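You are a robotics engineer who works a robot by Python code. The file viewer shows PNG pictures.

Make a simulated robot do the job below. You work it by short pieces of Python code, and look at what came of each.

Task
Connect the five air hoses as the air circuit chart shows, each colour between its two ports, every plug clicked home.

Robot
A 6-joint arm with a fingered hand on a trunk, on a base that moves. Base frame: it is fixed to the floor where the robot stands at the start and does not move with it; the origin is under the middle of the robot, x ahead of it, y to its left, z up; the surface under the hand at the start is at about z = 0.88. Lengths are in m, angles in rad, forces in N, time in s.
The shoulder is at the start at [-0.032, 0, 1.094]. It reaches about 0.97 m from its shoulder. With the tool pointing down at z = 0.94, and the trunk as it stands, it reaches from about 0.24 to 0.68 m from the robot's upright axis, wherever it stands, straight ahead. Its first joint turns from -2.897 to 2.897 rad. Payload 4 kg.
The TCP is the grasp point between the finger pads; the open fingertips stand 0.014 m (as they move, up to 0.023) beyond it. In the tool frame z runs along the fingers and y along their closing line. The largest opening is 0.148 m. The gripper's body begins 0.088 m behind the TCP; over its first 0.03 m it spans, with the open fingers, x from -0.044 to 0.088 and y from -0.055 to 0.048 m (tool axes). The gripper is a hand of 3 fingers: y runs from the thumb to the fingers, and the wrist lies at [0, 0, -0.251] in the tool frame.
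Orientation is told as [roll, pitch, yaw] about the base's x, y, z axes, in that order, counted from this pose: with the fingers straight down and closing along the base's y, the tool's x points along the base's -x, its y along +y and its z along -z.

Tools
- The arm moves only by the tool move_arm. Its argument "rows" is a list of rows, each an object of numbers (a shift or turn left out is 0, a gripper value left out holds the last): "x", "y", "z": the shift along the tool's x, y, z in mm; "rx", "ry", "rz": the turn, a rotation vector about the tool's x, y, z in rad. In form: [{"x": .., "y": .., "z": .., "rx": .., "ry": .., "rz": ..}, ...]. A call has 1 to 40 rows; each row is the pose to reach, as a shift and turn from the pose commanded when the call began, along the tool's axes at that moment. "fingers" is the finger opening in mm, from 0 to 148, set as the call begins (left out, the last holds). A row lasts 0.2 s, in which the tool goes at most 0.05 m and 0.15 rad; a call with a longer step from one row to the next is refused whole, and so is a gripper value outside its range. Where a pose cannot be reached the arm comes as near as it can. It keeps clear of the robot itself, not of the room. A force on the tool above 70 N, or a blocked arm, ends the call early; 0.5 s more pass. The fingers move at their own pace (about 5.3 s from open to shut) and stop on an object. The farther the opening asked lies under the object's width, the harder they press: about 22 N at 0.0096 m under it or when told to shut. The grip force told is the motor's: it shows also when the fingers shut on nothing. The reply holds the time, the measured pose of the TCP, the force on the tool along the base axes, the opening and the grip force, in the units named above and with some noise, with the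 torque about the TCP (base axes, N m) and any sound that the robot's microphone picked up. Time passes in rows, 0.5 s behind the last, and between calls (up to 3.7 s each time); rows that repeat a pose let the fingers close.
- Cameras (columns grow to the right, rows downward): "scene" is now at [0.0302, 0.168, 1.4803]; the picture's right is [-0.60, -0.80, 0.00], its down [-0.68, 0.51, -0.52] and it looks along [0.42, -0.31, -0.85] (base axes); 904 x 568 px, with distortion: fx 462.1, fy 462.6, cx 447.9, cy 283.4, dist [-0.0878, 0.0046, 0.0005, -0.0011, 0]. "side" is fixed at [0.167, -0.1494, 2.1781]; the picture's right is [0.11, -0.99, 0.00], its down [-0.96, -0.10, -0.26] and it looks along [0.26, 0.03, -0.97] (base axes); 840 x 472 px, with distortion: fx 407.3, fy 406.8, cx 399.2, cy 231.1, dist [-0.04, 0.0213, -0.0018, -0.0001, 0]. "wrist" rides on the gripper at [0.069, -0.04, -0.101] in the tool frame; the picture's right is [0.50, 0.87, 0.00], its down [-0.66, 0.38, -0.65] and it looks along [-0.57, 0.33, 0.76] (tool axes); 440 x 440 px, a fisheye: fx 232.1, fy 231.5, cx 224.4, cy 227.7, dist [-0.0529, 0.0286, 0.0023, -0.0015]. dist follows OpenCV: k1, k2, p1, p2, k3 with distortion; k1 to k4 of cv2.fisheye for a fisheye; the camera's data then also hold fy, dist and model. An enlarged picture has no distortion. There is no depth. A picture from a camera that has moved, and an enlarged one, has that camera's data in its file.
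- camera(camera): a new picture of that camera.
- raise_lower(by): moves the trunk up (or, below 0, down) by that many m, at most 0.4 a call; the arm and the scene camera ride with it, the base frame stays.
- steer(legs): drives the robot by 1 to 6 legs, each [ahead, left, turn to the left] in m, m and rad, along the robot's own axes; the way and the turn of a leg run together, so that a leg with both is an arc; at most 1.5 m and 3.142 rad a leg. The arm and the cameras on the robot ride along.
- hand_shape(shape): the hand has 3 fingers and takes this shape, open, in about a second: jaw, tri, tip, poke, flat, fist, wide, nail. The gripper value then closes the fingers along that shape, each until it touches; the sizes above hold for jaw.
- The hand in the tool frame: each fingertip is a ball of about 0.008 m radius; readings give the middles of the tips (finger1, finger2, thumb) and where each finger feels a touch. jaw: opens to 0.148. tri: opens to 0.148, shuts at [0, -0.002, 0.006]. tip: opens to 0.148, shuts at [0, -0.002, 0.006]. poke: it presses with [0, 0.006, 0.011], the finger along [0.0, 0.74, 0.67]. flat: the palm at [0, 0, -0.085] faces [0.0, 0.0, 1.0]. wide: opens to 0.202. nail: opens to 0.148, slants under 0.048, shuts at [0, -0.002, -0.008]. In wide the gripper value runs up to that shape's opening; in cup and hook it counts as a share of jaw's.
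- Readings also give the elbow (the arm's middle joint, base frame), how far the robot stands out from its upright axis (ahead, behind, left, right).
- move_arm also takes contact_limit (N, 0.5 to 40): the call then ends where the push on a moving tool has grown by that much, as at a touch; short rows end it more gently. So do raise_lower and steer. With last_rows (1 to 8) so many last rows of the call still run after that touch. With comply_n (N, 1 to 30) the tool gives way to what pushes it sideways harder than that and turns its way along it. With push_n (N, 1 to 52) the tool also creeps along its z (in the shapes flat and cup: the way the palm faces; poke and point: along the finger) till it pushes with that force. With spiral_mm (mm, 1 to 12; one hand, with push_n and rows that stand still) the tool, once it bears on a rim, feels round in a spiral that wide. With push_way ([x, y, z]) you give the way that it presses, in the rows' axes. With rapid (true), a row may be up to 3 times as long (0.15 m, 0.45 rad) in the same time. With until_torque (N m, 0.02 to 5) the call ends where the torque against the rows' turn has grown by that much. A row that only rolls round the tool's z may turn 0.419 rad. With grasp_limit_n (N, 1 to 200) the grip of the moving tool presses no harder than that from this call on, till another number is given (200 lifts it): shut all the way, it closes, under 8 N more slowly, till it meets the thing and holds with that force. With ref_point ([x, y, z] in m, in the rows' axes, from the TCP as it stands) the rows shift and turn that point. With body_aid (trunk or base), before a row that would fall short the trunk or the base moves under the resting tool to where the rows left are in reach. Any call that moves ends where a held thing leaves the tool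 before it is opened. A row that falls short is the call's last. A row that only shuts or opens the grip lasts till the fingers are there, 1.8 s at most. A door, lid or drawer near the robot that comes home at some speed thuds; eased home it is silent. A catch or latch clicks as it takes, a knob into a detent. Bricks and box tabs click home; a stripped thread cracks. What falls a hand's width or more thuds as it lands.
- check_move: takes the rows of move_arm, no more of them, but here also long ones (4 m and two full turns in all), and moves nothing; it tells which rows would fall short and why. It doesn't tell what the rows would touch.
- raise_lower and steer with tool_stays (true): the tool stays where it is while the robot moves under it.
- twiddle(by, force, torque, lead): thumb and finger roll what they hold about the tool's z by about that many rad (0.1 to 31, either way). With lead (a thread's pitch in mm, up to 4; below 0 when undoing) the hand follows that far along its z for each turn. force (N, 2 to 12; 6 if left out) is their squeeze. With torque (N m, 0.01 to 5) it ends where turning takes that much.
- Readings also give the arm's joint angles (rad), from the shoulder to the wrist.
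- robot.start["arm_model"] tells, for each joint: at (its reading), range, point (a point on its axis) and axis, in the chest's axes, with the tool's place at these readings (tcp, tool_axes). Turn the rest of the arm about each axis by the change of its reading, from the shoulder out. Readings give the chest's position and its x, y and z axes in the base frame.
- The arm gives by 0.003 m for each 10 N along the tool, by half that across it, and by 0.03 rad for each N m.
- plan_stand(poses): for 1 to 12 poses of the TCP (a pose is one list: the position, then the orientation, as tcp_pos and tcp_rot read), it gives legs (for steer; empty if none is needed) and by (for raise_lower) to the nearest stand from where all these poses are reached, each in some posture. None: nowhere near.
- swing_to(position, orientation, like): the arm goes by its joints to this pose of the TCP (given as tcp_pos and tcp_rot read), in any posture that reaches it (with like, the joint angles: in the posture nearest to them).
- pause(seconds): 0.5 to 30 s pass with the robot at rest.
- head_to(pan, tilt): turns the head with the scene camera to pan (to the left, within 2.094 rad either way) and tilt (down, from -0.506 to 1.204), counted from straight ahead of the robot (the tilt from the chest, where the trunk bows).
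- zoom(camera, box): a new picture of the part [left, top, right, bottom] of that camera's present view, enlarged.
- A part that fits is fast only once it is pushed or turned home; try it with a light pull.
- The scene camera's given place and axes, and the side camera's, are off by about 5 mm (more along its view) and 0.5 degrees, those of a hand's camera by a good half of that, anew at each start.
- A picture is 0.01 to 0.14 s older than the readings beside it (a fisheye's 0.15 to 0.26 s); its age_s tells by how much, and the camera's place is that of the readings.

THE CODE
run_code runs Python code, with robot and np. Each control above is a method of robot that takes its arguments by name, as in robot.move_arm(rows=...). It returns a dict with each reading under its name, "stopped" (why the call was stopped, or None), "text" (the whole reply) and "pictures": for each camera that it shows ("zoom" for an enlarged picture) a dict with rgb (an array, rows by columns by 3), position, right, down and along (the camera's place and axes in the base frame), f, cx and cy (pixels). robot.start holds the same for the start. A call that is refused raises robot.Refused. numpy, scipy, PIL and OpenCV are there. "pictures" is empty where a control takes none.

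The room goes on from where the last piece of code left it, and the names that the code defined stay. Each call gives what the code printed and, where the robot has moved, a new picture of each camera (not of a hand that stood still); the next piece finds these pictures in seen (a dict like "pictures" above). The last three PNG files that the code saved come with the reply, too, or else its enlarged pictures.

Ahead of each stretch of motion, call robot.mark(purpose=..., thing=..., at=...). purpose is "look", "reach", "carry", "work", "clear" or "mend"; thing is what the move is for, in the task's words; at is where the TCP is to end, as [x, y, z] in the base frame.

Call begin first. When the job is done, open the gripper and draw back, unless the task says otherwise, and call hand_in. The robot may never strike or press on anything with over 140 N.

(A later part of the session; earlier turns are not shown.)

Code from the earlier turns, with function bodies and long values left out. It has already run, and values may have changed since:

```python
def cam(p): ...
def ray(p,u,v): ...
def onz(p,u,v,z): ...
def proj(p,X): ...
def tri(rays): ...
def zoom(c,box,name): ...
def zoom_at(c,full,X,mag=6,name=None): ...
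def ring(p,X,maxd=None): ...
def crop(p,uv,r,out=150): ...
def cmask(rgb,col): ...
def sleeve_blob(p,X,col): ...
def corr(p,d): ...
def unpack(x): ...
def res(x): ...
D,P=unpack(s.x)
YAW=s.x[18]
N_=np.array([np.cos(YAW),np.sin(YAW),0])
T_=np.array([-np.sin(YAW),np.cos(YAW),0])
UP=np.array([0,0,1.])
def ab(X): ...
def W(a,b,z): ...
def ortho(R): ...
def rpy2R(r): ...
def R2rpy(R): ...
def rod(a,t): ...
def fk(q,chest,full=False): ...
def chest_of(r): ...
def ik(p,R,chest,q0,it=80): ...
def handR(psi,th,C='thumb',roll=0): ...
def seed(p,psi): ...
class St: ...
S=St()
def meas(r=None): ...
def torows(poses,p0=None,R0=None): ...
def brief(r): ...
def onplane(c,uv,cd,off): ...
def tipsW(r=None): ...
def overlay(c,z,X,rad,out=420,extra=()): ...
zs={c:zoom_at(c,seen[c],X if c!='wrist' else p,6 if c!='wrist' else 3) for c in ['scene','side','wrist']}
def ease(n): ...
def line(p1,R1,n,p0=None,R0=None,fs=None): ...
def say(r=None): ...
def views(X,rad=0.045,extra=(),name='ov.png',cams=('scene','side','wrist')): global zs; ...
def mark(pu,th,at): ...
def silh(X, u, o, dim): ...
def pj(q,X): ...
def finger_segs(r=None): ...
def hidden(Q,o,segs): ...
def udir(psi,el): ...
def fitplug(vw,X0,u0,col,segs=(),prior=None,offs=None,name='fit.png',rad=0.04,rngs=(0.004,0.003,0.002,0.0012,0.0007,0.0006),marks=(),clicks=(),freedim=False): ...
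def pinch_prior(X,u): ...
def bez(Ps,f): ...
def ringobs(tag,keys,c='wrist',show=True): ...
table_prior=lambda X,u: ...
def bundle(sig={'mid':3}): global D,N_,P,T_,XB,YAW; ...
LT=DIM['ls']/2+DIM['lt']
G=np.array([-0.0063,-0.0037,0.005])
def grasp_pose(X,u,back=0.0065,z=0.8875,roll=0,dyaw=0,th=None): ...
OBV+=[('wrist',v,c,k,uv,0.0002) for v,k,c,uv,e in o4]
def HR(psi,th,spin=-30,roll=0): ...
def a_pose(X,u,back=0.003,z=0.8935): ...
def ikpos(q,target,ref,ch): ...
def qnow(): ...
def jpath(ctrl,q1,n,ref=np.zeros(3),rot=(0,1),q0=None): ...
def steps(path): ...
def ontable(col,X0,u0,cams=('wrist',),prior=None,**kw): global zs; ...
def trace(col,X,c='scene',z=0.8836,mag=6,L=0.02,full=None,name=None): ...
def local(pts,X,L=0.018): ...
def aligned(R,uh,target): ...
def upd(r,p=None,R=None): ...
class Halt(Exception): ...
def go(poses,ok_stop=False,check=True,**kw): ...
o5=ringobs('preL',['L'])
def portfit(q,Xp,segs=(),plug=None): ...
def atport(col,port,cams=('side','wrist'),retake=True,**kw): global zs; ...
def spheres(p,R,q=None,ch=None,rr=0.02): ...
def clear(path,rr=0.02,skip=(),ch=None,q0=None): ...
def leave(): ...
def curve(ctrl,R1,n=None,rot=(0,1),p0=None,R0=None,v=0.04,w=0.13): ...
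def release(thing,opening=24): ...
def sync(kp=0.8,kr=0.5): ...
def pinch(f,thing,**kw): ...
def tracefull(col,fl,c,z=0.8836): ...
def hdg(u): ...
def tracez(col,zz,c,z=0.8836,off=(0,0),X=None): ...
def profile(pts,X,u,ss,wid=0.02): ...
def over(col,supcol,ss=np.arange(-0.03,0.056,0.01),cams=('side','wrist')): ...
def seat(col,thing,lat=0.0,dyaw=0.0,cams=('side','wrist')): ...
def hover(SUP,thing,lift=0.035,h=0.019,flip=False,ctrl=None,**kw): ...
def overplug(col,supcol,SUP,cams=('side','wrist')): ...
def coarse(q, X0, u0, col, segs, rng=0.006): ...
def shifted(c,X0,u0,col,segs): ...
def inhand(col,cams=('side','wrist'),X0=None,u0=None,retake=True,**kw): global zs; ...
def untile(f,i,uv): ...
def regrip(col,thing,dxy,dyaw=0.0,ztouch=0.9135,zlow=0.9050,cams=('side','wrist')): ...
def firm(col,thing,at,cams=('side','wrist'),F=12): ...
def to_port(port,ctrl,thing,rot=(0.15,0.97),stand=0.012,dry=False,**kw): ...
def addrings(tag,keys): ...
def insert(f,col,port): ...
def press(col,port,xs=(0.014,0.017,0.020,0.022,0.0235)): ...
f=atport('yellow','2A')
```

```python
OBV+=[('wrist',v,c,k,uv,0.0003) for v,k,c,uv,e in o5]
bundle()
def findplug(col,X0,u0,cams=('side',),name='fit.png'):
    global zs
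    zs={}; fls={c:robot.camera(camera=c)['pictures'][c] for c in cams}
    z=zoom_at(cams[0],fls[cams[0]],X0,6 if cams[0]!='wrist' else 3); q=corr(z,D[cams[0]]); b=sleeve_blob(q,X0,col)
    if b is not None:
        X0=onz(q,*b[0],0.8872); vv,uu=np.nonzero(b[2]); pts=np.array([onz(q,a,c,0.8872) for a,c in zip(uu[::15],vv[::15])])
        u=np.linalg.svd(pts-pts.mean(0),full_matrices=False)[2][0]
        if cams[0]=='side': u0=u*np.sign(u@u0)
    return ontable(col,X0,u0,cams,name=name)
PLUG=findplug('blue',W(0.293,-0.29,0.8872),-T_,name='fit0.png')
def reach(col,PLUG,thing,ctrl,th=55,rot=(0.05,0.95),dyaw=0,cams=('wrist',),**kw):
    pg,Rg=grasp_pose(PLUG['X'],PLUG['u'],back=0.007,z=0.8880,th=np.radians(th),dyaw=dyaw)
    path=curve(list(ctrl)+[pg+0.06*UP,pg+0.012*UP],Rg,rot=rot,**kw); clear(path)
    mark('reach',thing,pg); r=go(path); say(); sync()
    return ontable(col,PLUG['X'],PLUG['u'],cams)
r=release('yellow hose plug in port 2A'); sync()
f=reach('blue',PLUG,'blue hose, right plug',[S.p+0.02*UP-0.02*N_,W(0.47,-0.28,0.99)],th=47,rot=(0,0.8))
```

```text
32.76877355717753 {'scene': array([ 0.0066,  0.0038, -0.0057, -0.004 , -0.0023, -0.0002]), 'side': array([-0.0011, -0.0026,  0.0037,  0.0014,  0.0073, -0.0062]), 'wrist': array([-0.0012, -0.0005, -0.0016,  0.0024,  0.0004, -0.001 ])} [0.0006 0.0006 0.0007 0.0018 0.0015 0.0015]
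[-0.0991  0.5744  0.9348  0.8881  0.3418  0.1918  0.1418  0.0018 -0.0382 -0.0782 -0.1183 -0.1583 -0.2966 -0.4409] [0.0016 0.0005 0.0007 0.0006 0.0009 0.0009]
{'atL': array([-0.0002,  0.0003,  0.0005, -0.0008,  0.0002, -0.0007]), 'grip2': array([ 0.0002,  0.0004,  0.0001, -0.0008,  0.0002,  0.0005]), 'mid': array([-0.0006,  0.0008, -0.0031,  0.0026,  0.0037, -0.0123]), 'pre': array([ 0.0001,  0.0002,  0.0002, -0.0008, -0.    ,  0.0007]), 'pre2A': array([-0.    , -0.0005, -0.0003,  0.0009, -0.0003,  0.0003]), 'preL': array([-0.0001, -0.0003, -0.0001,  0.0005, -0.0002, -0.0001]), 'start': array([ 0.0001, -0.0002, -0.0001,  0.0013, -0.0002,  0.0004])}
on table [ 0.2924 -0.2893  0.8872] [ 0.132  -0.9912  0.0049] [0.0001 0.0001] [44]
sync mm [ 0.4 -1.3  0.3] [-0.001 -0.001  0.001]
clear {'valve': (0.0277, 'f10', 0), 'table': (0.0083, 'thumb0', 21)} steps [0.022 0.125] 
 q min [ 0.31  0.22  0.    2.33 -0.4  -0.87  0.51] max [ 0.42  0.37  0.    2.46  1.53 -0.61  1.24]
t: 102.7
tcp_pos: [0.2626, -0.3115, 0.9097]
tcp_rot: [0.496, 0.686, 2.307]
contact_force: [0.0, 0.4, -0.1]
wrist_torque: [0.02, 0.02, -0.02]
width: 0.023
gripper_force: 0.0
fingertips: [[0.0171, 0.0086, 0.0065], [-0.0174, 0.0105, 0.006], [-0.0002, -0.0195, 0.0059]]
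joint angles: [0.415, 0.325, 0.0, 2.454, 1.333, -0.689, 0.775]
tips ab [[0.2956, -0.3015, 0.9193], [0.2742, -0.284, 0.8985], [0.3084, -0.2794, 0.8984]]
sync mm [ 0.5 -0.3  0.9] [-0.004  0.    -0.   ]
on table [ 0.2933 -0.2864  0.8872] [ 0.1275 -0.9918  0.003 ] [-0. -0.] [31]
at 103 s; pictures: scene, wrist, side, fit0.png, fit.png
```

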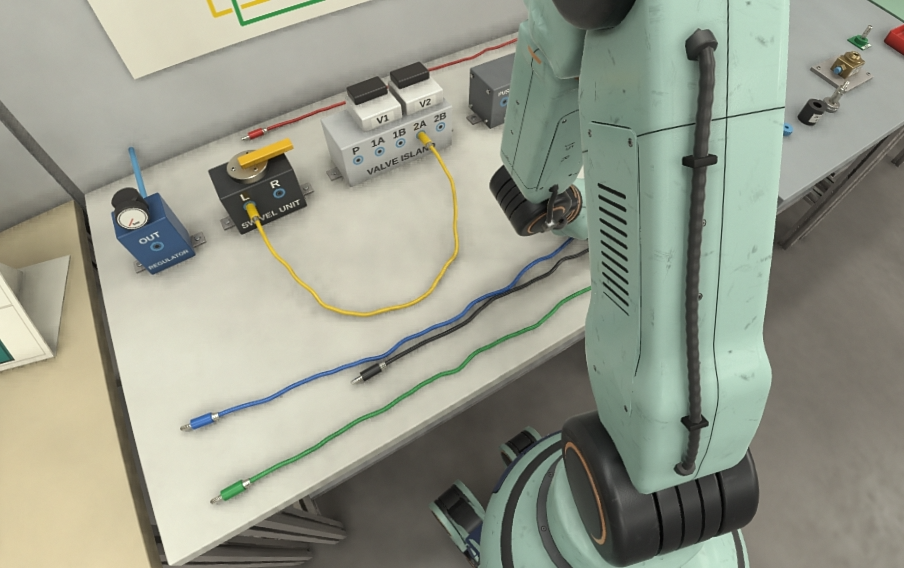

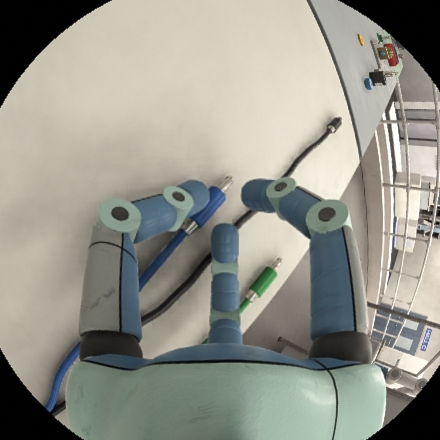

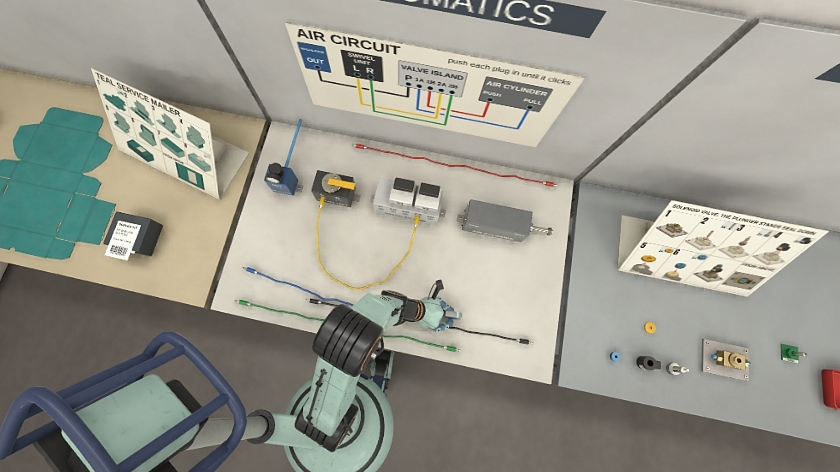

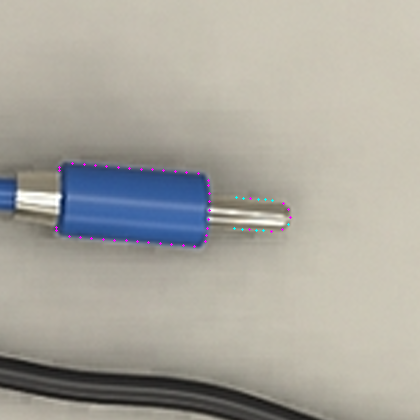

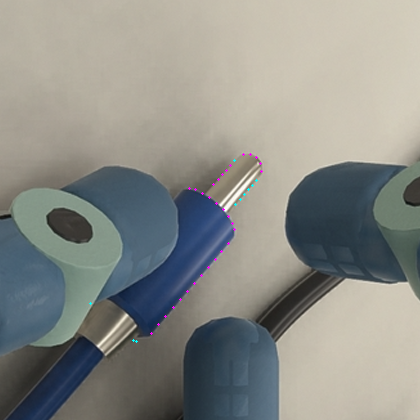

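```python
PLUG=f
SUP=findplug('black',W(0.265,-0.515,0.8872),-T_,name=None)
def pinch(f,thing,th=55,dyaw=0,back=0.0065):
    pg,Rg=grasp_pose(f['X'],f['u'],back=back,z=0.8880,th=np.radians(th),dyaw=dyaw)
    mark('reach',thing,pg)
    r=go(line(pg,Rg,4,fs=[0.35,0.7,0.9,1])); print('down',r['contact_force'],[np.round(ab(t),4).tolist() for t in tipsW()])
    if not 2<r['contact_force'][2]<16: say(); raise Halt('table force')
    r=go([(S.p,S.R)],fingers=12,grasp_limit_n=3); say()
    if r['gripper_force']<1.5: raise Halt('no grip')
    uu=f['u']*[1,1,0]; S.uh=Rg.T@uu/np.linalg.norm(uu); S.Xh=G+(back+0.0007)*S.uh-0.0017*(Rg.T@UP)
def prehover(col,supcol,SUP,thing,ctrl=None,cams=('side','wrist'),behind=0.055,**kw):
    ps,Rs=grasp_pose(SUP['X'],SUP['u'],back=0.007,z=0.8885)
    pe=ps-behind*SUP['u']*[1,1,0]+0.026*UP
    mark('carry',thing,ps+0.015*UP)
    path=curve((ctrl or [S.p+0.04*UP,S.p+0.04*UP])+[pe+0.005*UP,pe],Rs,**kw); clear(path,rr=0.015)
    r=go(path); say(); sync()
    f=inhand(col,cams,name='fit0.png')
    return f,ontable(supcol,SUP['X'],SUP['u'],('wrist',),name='fit1.png'),findplug(supcol,SUP['X'],SUP['u'],cams[:1])
pinch(PLUG,'blue hose, right plug',th=47)
f,SW,SS=prehover('blue','black',SUP,'blue hose, right plug',v=0.03)
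```

```text
on table [ 0.2631 -0.5172  0.8872] [ 0.0192 -0.9998  0.0045] [0.0001 0.0001] [47]
down [0.9, -1.2, 9.0] [[0.2971, -0.2972, 0.9091], [0.2764, -0.2803, 0.8889], [0.3091, -0.2756, 0.8892]]
t: 104.8
tcp_pos: [0.2647, -0.3056, 0.8982]
tcp_rot: [0.495, 0.686, 2.308]
contact_force: [0.2, 1.5, 3.9]
mean force: [0.43, 0.13, 6.23]
wrist_torque: [0.05, 0.05, -0.01]
width: 0.0137
gripper_force: 3.1
fingertips: [[0.0078, 0.0054, 0.0039], [-0.0118, 0.0095, 0.0062], [0.0003, -0.0126, 0.0048]]
touch: [-, [-0.0097, 0.0036, 0.007], [-0.0041, -0.0115, 0.0098]]
joint angles: [0.4, 0.363, 0.0, 2.452, 1.309, -0.703, 0.827]
tips ab [[0.2941, -0.2872, 0.9025], [0.2797, -0.2806, 0.89], [0.3045, -0.2759, 0.8905]]
clear {'table': (0.0038, 'f20', 0)} steps [0.029 0.026] 
 q min [ 0.41  0.29  0.    2.25  1.05 -0.7   0.72] max [ 0.8   0.48  0.    2.45  1.37 -0.68  0.81]
t: 107.2
tcp_pos: [0.2158, -0.4773, 0.9222]
tcp_rot: [0.613, 0.787, 2.273]
contact_force: [-0.1, 0.0, 0.5]
wrist_torque: [0.02, 0.01, 0.01]
width: 0.0131
gripper_force: 2.6
fingertips: [[0.0084, 0.0045, 0.0038], [-0.0125, 0.0089, 0.0064], [0.0005, -0.014, 0.0054]]
touch: [-, [-0.0108, 0.0031, 0.0074], [-0.0037, -0.0091, 0.0058]]
joint angles: [0.801, 0.476, 0.0, 2.248, 1.047, -0.686, 0.798]
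tips ab [[0.2624, -0.4622, 0.9278], [0.2481, -0.4554, 0.9133], [0.2744, -0.454, 0.9137]]
sync mm [ 0.1  1.7 -1.2] [ 0.002 -0.004  0.003]
plug [ 0.2605 -0.4668  0.9122] u [-0.0651 -0.9979 -0.0066] tip [ 0.2586 -0.4968  0.912 ] ahead of pinch 12.1 above -1.2 off [-0.0009  0.0015 -0.      0.    ] [17, 25] | hand [-0.0013  0.0012  0.0165] [0.4525 0.3568 0.8173]
on table [ 0.2638 -0.5166  0.8872] [ 0.0289 -0.9995 -0.0084] [-0.  0.] [25]
on table [ 0.2631 -0.5178  0.8872] [ 0.0252 -0.9997  0.002 ] [0.0001 0.0001] [46]
at 107 s; pictures: scene, wrist, side, fit0.png, fit1.png, fit.png
```

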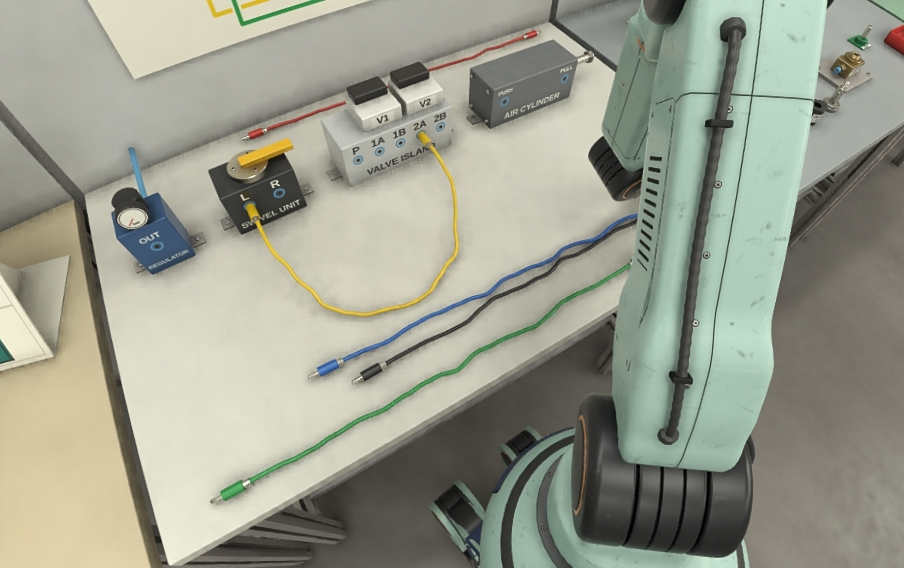

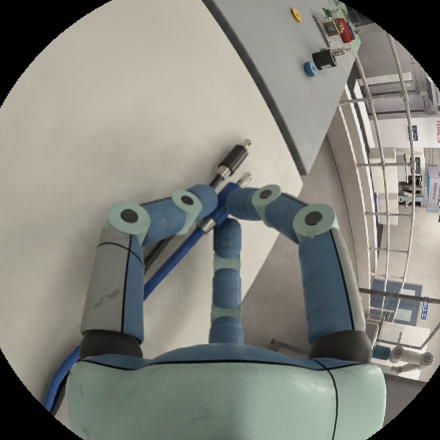

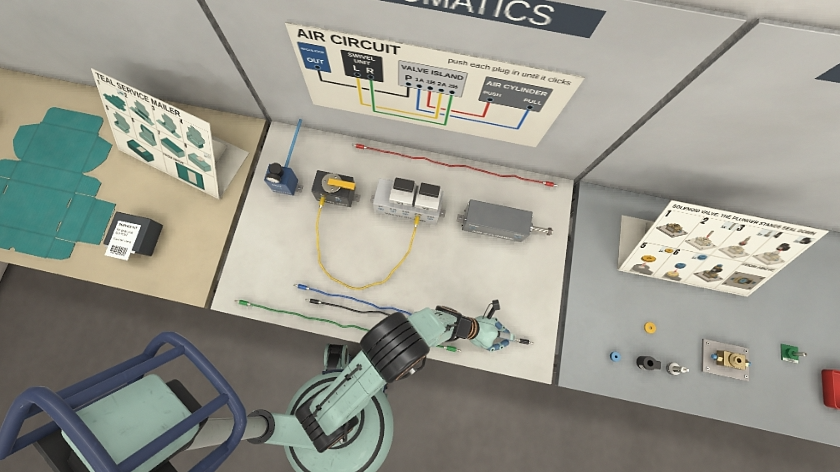

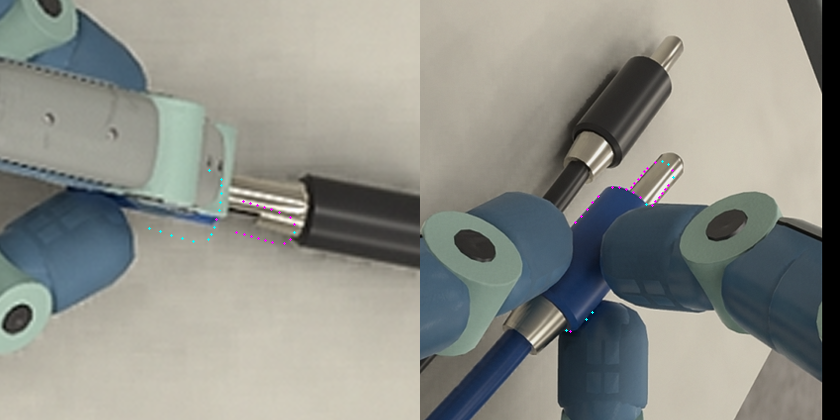

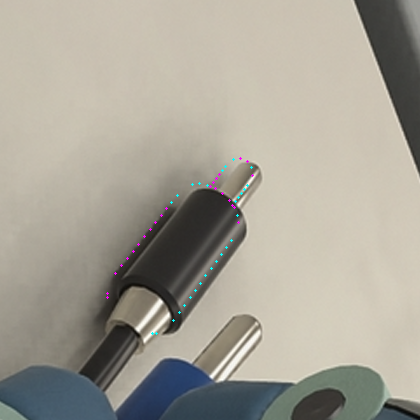

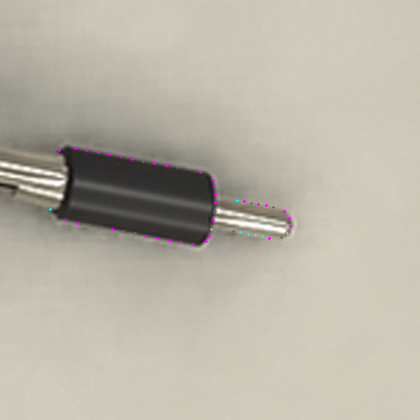

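```python
fl=robot.camera(camera='wrist')['pictures']['wrist']; zw=zoom_at('wrist',fl,SUP['X']+0.006*SUP['u'],3); qw=corr(zw,D['wrist'])
t1=onz(qw,*untile(SW,0,(251,174)),0.8872); t0=onz(qw,*untile(SW,0,(128,336)),0.8872)
print(ab(t1),ab(t0),hdg(t1-t0),np.linalg.norm(t1-t0))
u=(t1-t0)/np.linalg.norm(t1-t0)
SW=ontable('black',t1-u*(LT-0.003),u,('wrist',),name='fit1.png',rngs=(0.0012,0.0007,0.0006))
views(meas()[0]+0.02*u-0.01*UP,cams=('side','wrist'),extra=[SW['X'],SW['X']-0.0137*u])
```

```text
[ 0.2623 -0.5471  0.8872] [ 0.2609 -0.4969  0.8872] -88.5 0.05021265671257758
on table [ 0.2613 -0.5182  0.8871] [ 0.0453 -0.999   0.004 ] [-0. -0.] [32]
at 107 s; pictures: fit1.png, ov.png
```

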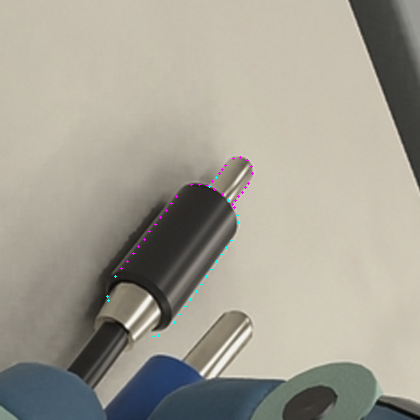

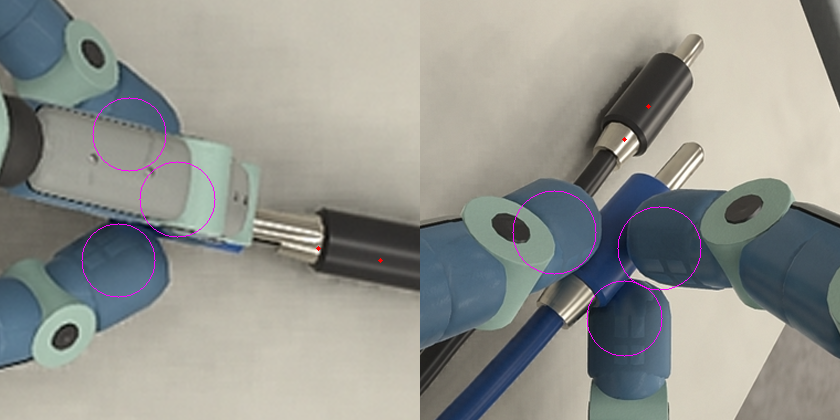

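```python
def regrip(col,thing,Xs,us,cams=('side','wrist'),zs_=0.9008,dip=0.0056,back=0.0075):
    t=tipsW(); m=(t[1]+t[2])/2; p,R=meas(); g=R.T@(m-p)
    psi=np.arctan2(us[1],us[0]); R1=HR(psi,55,0); tgt=Xs-back*udir(psi,0); tgt[2]=zs_+0.0012
    p2=tgt-R1@g; p3=p2.copy(); p3[2]=zs_-dip+0.0100
    mark('work',thing,p3)
    path=curve([p2+(S.p[2]-p2[2]+0.003)*UP,p2+0.01*UP,p2],R1,rot=(0,0.7))
    r=go(path); t=tipsW(); print('rest',r['contact_force'],r['gripper_force'],'pinch-target mm',np.round(ab((t[1]+t[2])/2-tgt)*1000,1))
    r=go(line(p3,R1,3,fs=[0.4,0.8,1]),fingers=18,ok_stop=True); say()
    p,R=meas(); return inhand(col,cams,X0=p+R@np.array([0.002,0.0014,0.012]),u0=R@np.array([0.497,0.287,0.819]),name='fit1.png')
Xs=SW['X']+0.0006*N_
f=regrip('blue','blue hose, right plug',Xs,u)
```

```text
rest [0.6, -1.0, 2.4] 2.9 pinch-target mm [-0.8 -0.1  1.5]
t: 109.7
tcp_pos: [0.2104, -0.532, 0.9059]
tcp_rot: [0.616, 0.788, 2.285]
contact_force: [-0.1, 0.3, -0.5]
wrist_torque: [-0.02, 0.03, 0.02]
width: 0.0171
gripper_force: 0.1
fingertips: [[0.0119, 0.0062, 0.0033], [-0.0143, 0.0106, 0.0054], [0.0, -0.0159, 0.0065]]
touch: [[0.005, 0.0036, 0.0082], -, -]
joint angles: [0.899, 0.574, 0.0, 2.122, 0.948, -0.635, 0.799]
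tips ab [[0.2629, -0.519, 0.915], [0.2457, -0.5094, 0.897], [0.2758, -0.5089, 0.8957]]
plug [ 0.2606 -0.5229  0.8995] u [-0.0247 -0.9997  0.0093] tip [ 0.2599 -0.5529  0.8998] ahead of pinch 13.7 above 3.0 off [ 0.0013 -0.0004  0.     -0.    ] [23, 27] | hand [0.0017 0.003  0.0153] [0.4783 0.3364 0.8112]
at 110 s; pictures: scene, wrist, side, fit1.png
```

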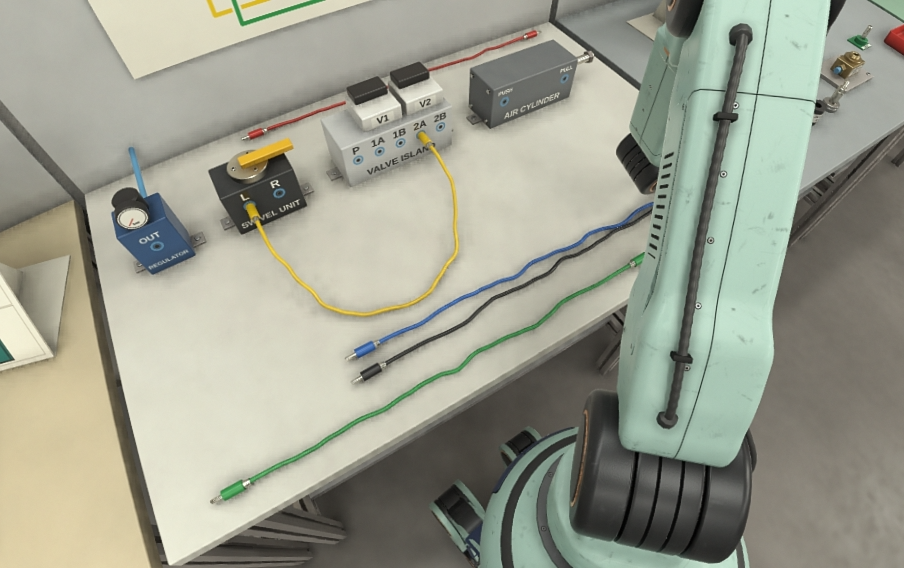

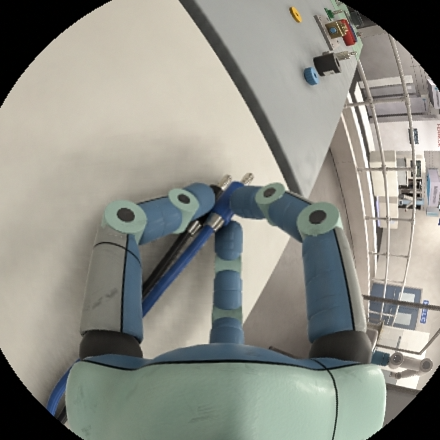

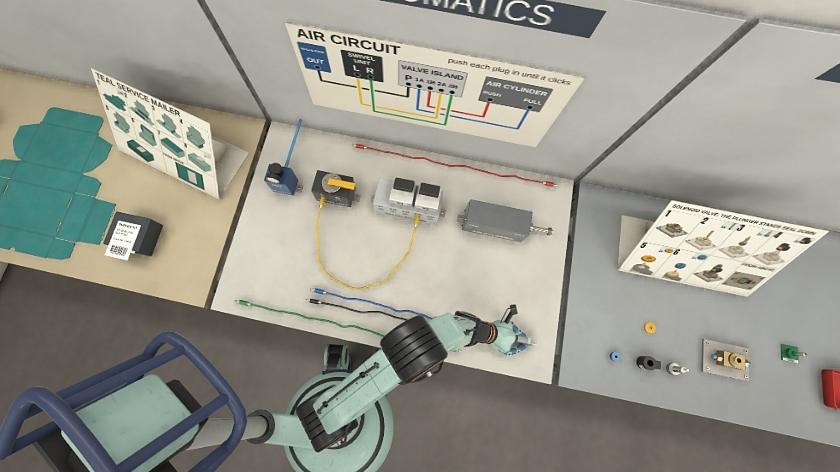

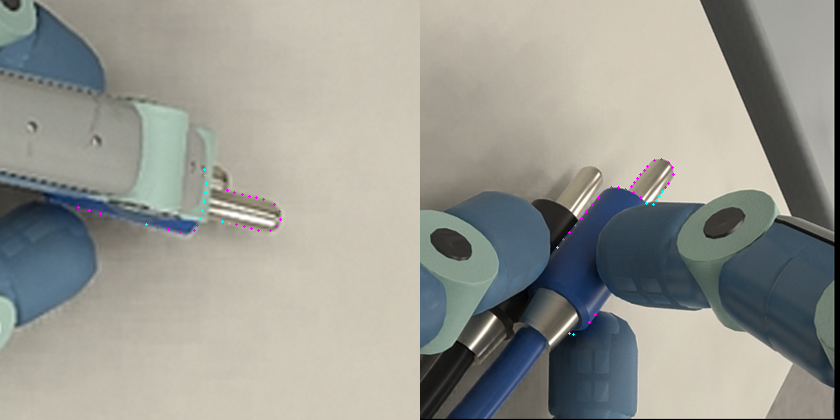

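```python
p1=S.p+0.0045*u*[1,1,0]
r=go([(S.p+0.003*u,S.R),(p1,S.R),(p1-0.002*UP,S.R)],ok_stop=True); say()
f=inhand('blue',X0=f['X'],u0=f['u'],name='fit1.png')
```

```text
t: 110.6
tcp_pos: [0.209, -0.5363, 0.9045]
tcp_rot: [0.618, 0.789, 2.283]
contact_force: [0.4, 1.1, 2.5]
wrist_torque: [-0.05, -0.02, -0.05]
width: 0.0174
gripper_force: 0.0
fingertips: [[0.0117, 0.007, 0.0045], [-0.0143, 0.0106, 0.0054], [0.0, -0.0159, 0.0065]]
touch: [[0.007, 0.0062, 0.0113], -, [-0.0062, -0.0125, 0.0085]]
joint angles: [0.908, 0.586, 0.0, 2.11, 0.939, -0.634, 0.801]
tips ab [[0.2611, -0.5245, 0.9131], [0.2447, -0.5137, 0.8956], [0.2748, -0.5134, 0.8943]]
plug [ 0.2593 -0.5237  0.9011] u [-0.0427 -0.9989 -0.017 ] tip [ 0.258  -0.5538  0.9006] ahead of pinch 10.1 above 6.4 off [ 0.0011 -0.0004  0.0001 -0.    ] [23, 25] | hand [0.0019 0.0034 0.0107] [0.4507 0.3374 0.8265]
at 111 s; pictures: scene, wrist, side, fit1.png
```

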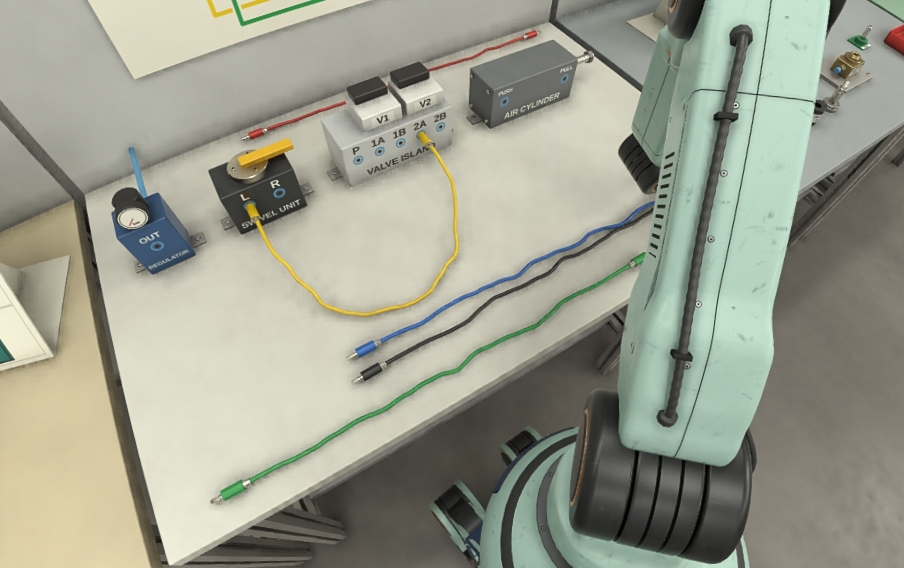

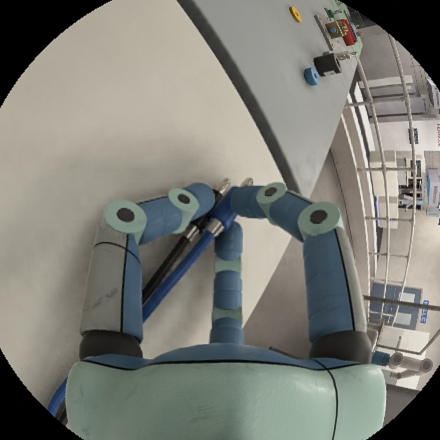

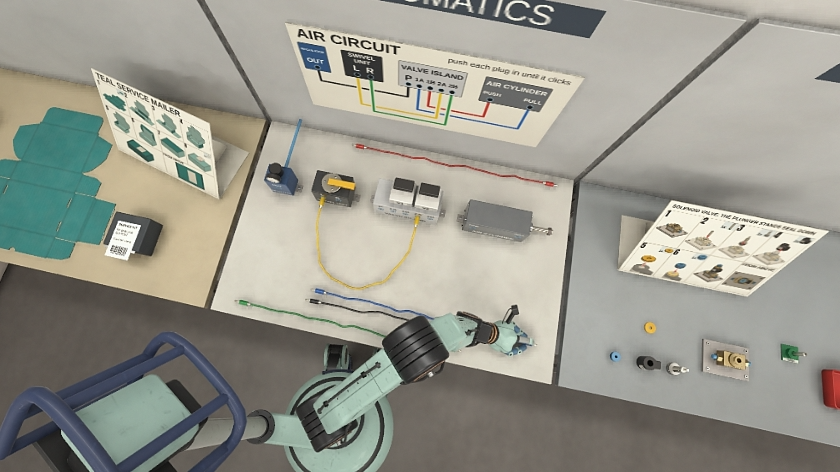

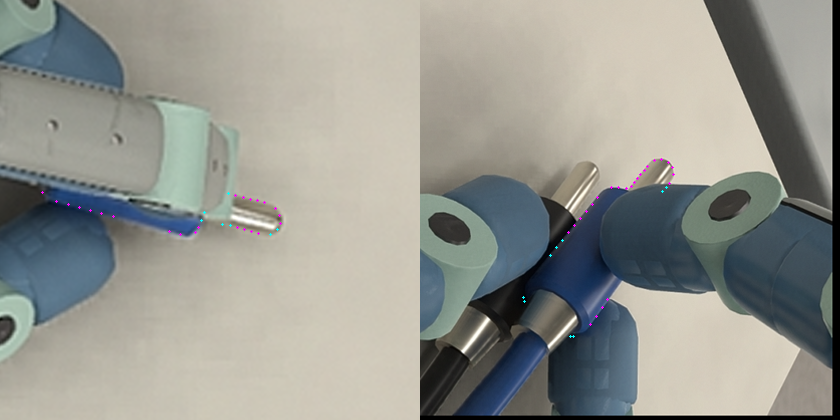

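```python
f=firm('blue','blue hose, right plug',P['PULL']-0.05*N_)
def normals():
    t=S.r.get('touch'); p,R=meas(); out=[]
    for a,b in zip(S.r['fingertips'],t or [None]*3):
        try: d=R@(np.array(b,float)-np.array(a)); out.append(round(float(np.degrees(np.arcsin(d[2]/np.linalg.norm(d))))))
        except Exception: out.append(None)
    ft=np.array(S.r['fingertips']); print('contact elevations',out,'AB dist',round(np.linalg.norm(ft[1]-ft[2]),4),'C r',round(np.linalg.norm(ft[0,:2]),4)); return out
normals()
```

```text
t: 111.9
tcp_pos: [0.209, -0.5366, 0.9042]
tcp_rot: [0.618, 0.791, 2.283]
contact_force: [-1.6, -1.6, 1.5]
mean force: [-0.09, 0.3, 1.94]
wrist_torque: [-0.07, 0.01, 0.02]
width: 0.0108
gripper_force: 12.0
fingertips: [[0.0131, 0.0067, 0.0045], [-0.0115, 0.0074, 0.0067], [-0.0006, -0.0115, 0.0049]]
touch: [[0.0081, 0.0066, 0.0096], [-0.0064, 0.0065, 0.0051], [-0.0011, -0.0064, 0.0045]]
joint angles: [0.908, 0.586, 0.0, 2.108, 0.939, -0.634, 0.803]
tips ab [[0.2621, -0.5254, 0.9137], [0.249, -0.5155, 0.8952], [0.2708, -0.5135, 0.8963]]
t: 113.0
tcp_pos: [0.2099, -0.537, 0.9239]
tcp_rot: [0.617, 0.79, 2.284]
contact_force: [0.8, 1.0, 0.3]
wrist_torque: [-0.02, 0.01, 0.03]
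width: 0.0108
gripper_force: 8.4
fingertips: [[0.0125, 0.0062, 0.0047], [-0.0115, 0.0074, 0.0067], [-0.0006, -0.0115, 0.0049]]
touch: [[0.0091, 0.0053, 0.0075], [-0.0062, 0.0065, 0.0061], [-0.0008, -0.0059, 0.0043]]
joint angles: [0.913, 0.538, 0.0, 2.115, 0.983, -0.606, 0.744]
tips ab [[0.2632, -0.5254, 0.9326], [0.2499, -0.5158, 0.9149], [0.2717, -0.5138, 0.916]]
plug [ 0.2591 -0.5251  0.9191] u [-0.0842 -0.9775 -0.1935] tip [ 0.2566 -0.5545  0.9133] ahead of pinch 9.5 above 5.5 off [ 0.002  -0.0007  0.0001  0.    ] [29, 20] | hand [0.0007 0.0041 0.0121] [0.2927 0.2959 0.9092]
contact elevations [-78, 44, 26] AB dist 0.0219 C r 0.014
at 113 s; pictures: scene, wrist, side, fit.png
```

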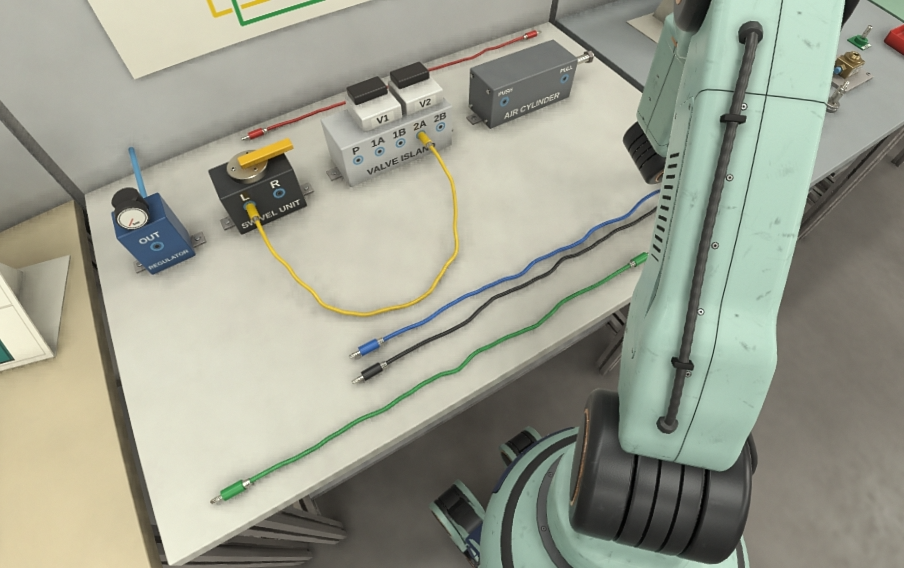

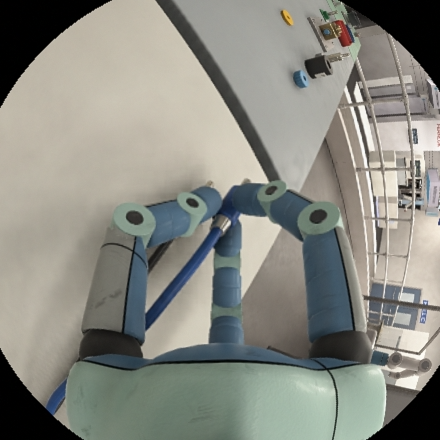

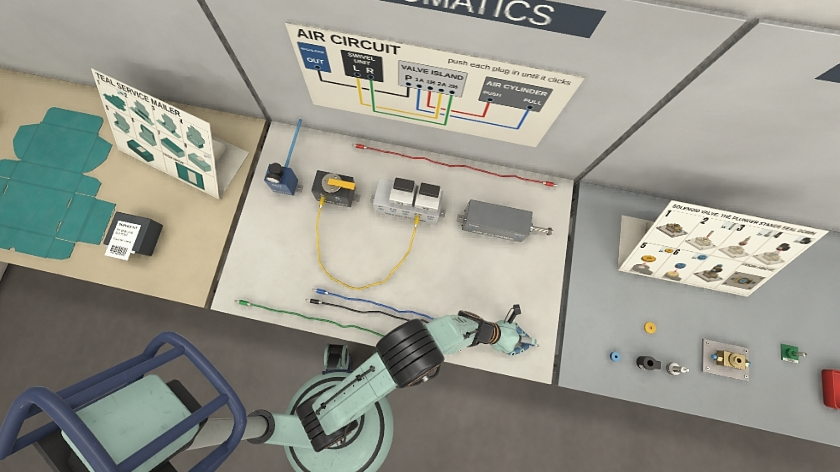

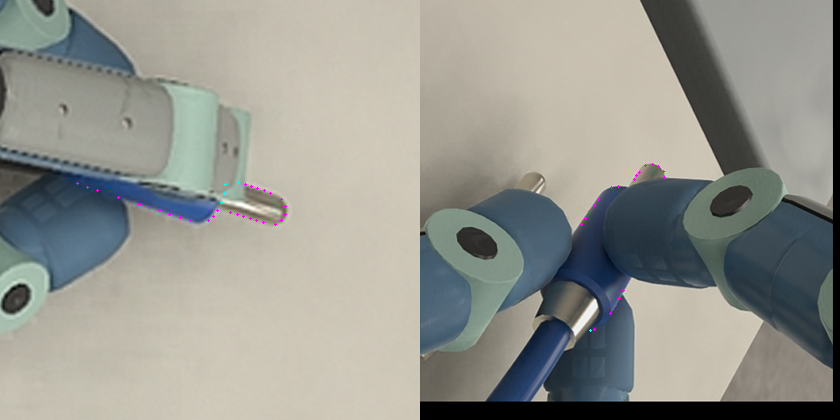

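```python
sync()
to_port('PULL',[S.p+0.03*UP+0.04*N_,W(0.40,-0.51,0.95),W(0.47,-0.45,0.945)],'blue hose, right plug',v=0.03,rot=(0.05,0.95))
f=inhand('blue',name=None); f=atport('blue','PULL'); normals()
```

```text
sync mm [-0.6  0.5  0.7] [ 0.001 -0.     0.003]
clear {'table': (0.027, 'f20', 0)} steps [0.019 0.126] 
 q min [ 0.91  0.5   0.    1.56 -1.36 -1.04  0.73] max [ 1.07  0.84  0.    2.14  0.99 -0.57  1.78]
t: 117.8
tcp_pos: [0.4743, -0.4877, 0.9355]
tcp_rot: [0.849, 0.91, -2.167]
contact_force: [0.5, 0.1, -0.1]
wrist_torque: [-0.02, -0.01, -0.04]
width: 0.0105
gripper_force: 8.3
fingertips: [[0.0119, 0.007, 0.0047], [-0.0115, 0.0074, 0.0067], [-0.0001, -0.0109, 0.0066]]
touch: [[0.0078, 0.0063, 0.0079], [-0.0054, 0.0058, 0.0049], [0.0005, -0.0058, 0.0042]]
joint angles: [1.049, 0.848, 0.0, 1.559, -1.361, -1.038, 1.785]
tips ab [[0.5301, -0.4373, 0.9462], [0.5252, -0.4501, 0.9271], [0.523, -0.4286, 0.9277]]
sync mm [ 0.3  0.7 -1.8] [0.003 0.    0.001]
plug [ 0.534  -0.4402  0.9274] u [ 0.999  -0.0423  0.0143] tip [ 0.5641 -0.4415  0.9279] ahead of pinch 10.0 above -0.1 off [ 0.0036 -0.0003  0.     -0.    ] [28, 0] | hand [-0.0033  0.002   0.0156] [0.2808 0.3398 0.8976]
side ring offset mm [ 0.74 -0.32  0.2 ] 52
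wrist ring offset mm [ 0.38  0.58 -0.14] 60
tip-port mm [-12.   -1.9  -1. ] u [ 0.9986 -0.0471 -0.0252] sd [0.0002 0.0002 0.0003 0.0054 0.0095] [29, 10] off [-0. -0.  0.  0.]
contact elevations [-68, 47, 42] AB dist 0.0216 C r 0.0138
at 118 s; pictures: scene, wrist, side, fit.png
```

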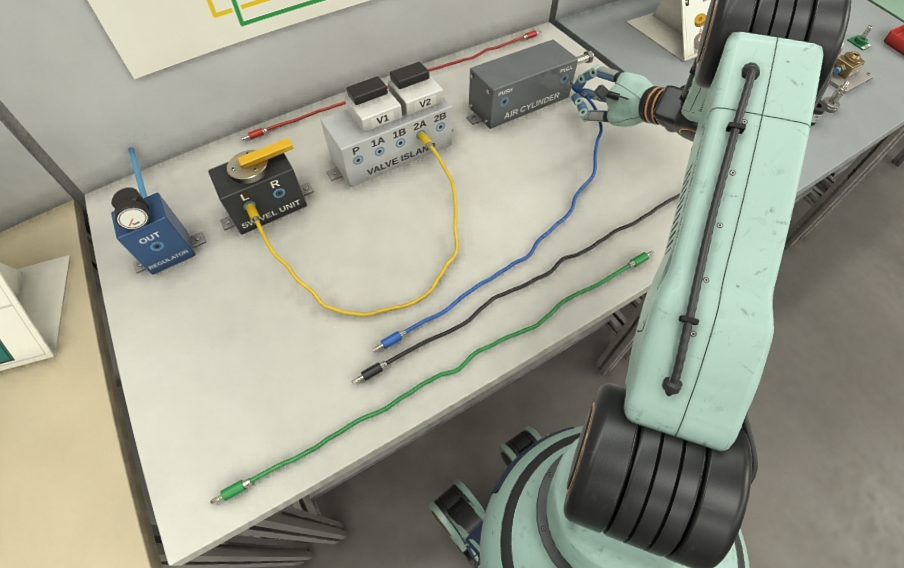

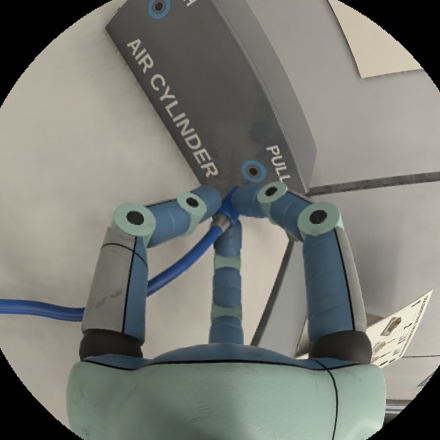

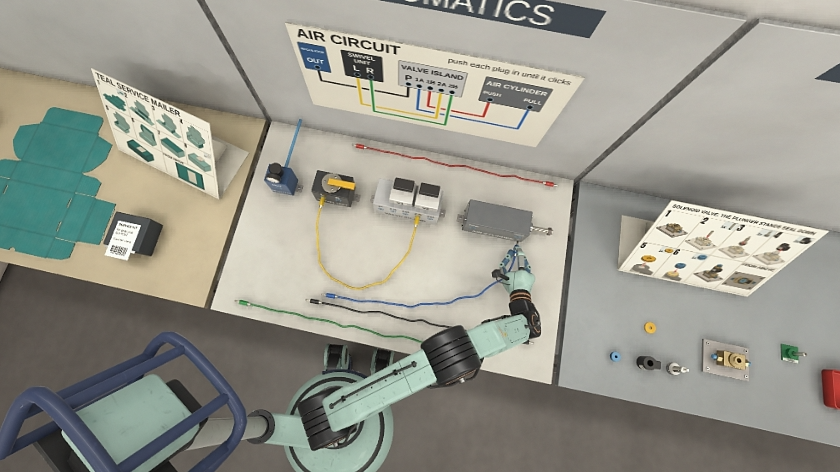

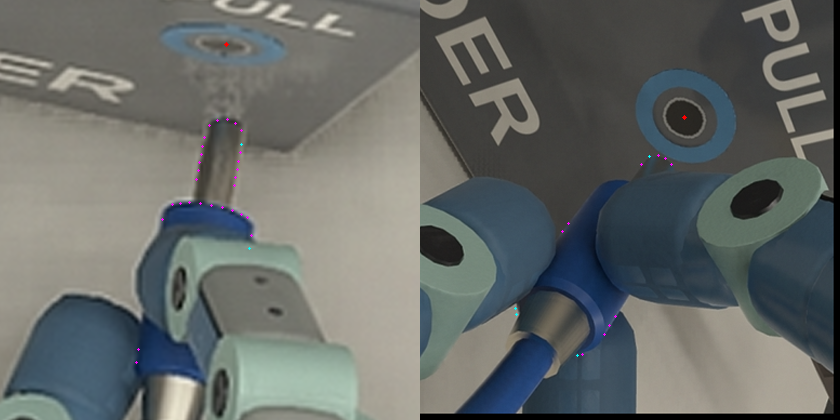

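```python
def keep(f):
    p,R=meas(); S.Xh=R.T@(f['X']-p); S.uh=R.T@f['u']; print('hand',S.Xh,S.uh)
keep(f)
f=atport('blue','PULL',cams=('scene','side','wrist')); keep(f)
addrings('prePULL',['PULL','PUSH'])
```

```text
hand [0.0012 0.0058 0.0111] [0.2469 0.3255 0.9127]
scene ring offset mm [-0.18  0.04  0.  ] 60
side ring offset mm [-0.02 -0.37  0.2 ] 52
wrist ring offset mm [ 0.43  0.61 -0.14] 60
tip-port mm [-11.7  -2.5  -1.1] u [ 0.9992 -0.0403 -0.0076] sd [0.0001 0.0002 0.0002 0.0058 0.0072] [31, 27, 9] off [-0.      0.      0.0001  0.      0.     -0.0001]
hand [0.0004 0.0062 0.0116] [0.2646 0.3281 0.9068]
PULL [ 0.44  0.65 -0.15] 60
PUSH [ 1.3   3.1  -0.23] 44
at 118 s; pictures: fit.png
```

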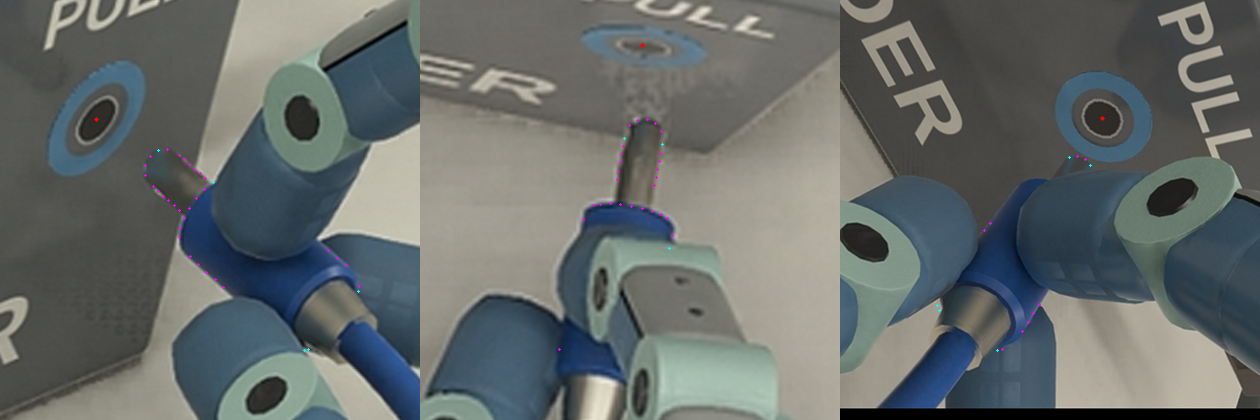

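```python
def insert(f,col,port):
    d=ab(f['tip']-P[port]); p,R=meas(); th=R.T@(f['tip']-p)
    R0=aligned(S.R,S.R.T@f['u'],N_) if f['u']@N_<np.cos(np.radians(1.5)) else S.R.copy()
    pface=S.p+S.R@th-R0@th-d[1]*T_-d[2]*UP-d[0]*N_; S.pface=pface
    mark('work','%s hose plug into port %s'%(col,port),pface+0.0164*N_)
    r=go([(pface+N_*x,R0) for x in (-0.008,-0.004,-0.0015,0.001,0.0035,0.006,0.009)],contact_limit=6,ok_stop=True)
    print('entered',r['contact_force'],r['stopped'],'depth',(meas()[0]-pface)@N_)
    if r['stopped']: say(); raise Halt('resistance at the mouth')
    press(col,port,xs=(0.012,0.015,0.018,0.021,0.0235))
insert(f,'blue','PULL')
PLUG=findplug('blue',onz(corr(seen['scene'],D['scene']),390,340,0.8872),T_,('side','scene'),name='fit0.png')
SUP=findplug('black',W(0.25,0.147,0.8872),T_,('side','scene'),name='fit1.png')
```

```text
entered [-5.0, -0.6, 0.4] None depth 0.008430033520096284
t: 121.3
tcp_pos: [0.5015, -0.4919, 0.9385]
tcp_rot: [0.862, 0.908, -2.119]
contact_force: [-18.8, 1.9, 0.4]
wrist_torque: [-0.04, -0.07, 0.03]
width: 0.0129
gripper_force: 20.3
fingertips: [[0.0093, 0.0048, 0.0037], [-0.0115, 0.0049, 0.0048], [0.0004, -0.0127, 0.0055]]
touch: [[0.0057, 0.0053, 0.0094], [-0.0071, 0.0031, 0.0039], [-0.0008, -0.0059, 0.0039]]
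joint angles: [1.018, 0.888, 0.0, 1.449, -1.4, -1.028, 1.854]
tips ab [[0.5551, -0.4382, 0.9466], [0.5506, -0.4496, 0.9298], [0.5487, -0.4285, 0.9307]]
depth 0.016070797992351792
Traceback (most recent call last):
  File "code64", line 11, in <module>
    insert(f,'blue','PULL')
    ~~~~~~^^^^^^^^^^^^^^^^^
  File "code64", line 10, in insert
    press(col,port,xs=(0.012,0.015,0.018,0.021,0.0235))
    ~~~~~^^^^^^^^^^^^^^^^^^^^^^^^^^^^^^^^^^^^^^^^^^^^^^
  File "code55", line 18, in press
    if 'snap' not in r['text'] and 'click' not in r['text']: raise Halt('no click')
                                                             ^^^^^^^^^^^^^^^^^^^^^^
Halt: no click
at 121 s; pictures: scene, wrist, side
```

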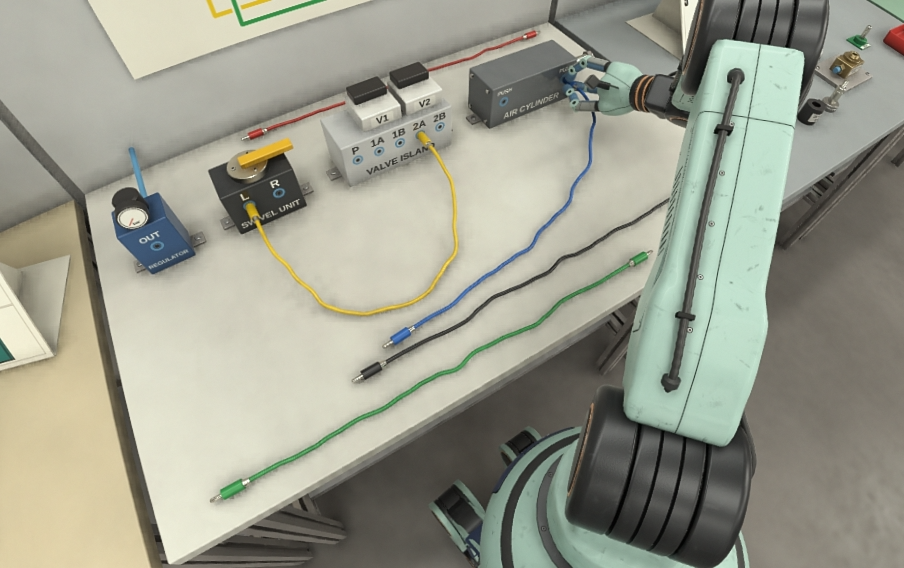

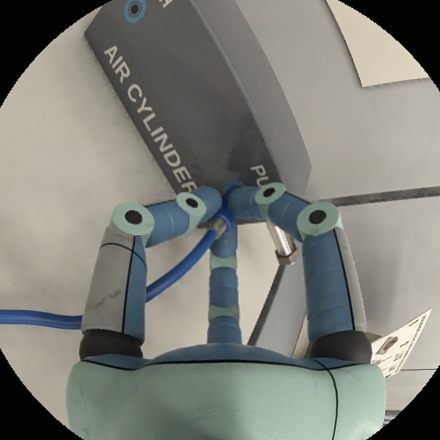

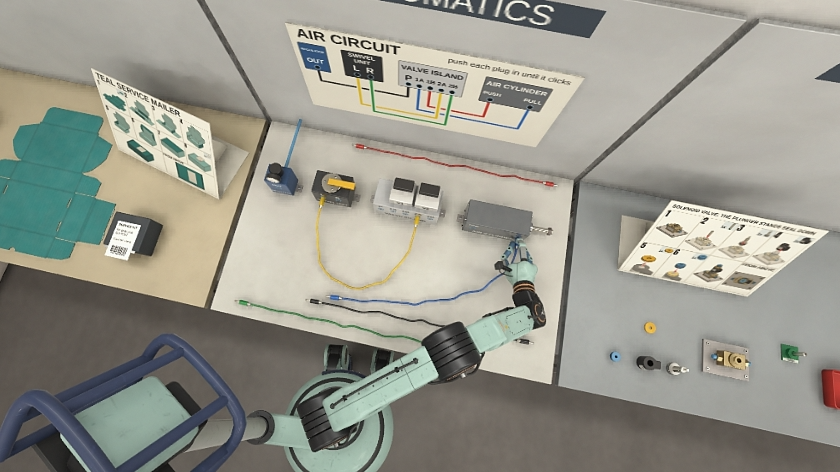

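```python
views(P['PULL']-0.012*N_,rad=0.03,extra=[P['PULL']])
```

```text
at 121 s; pictures: ov.png
```

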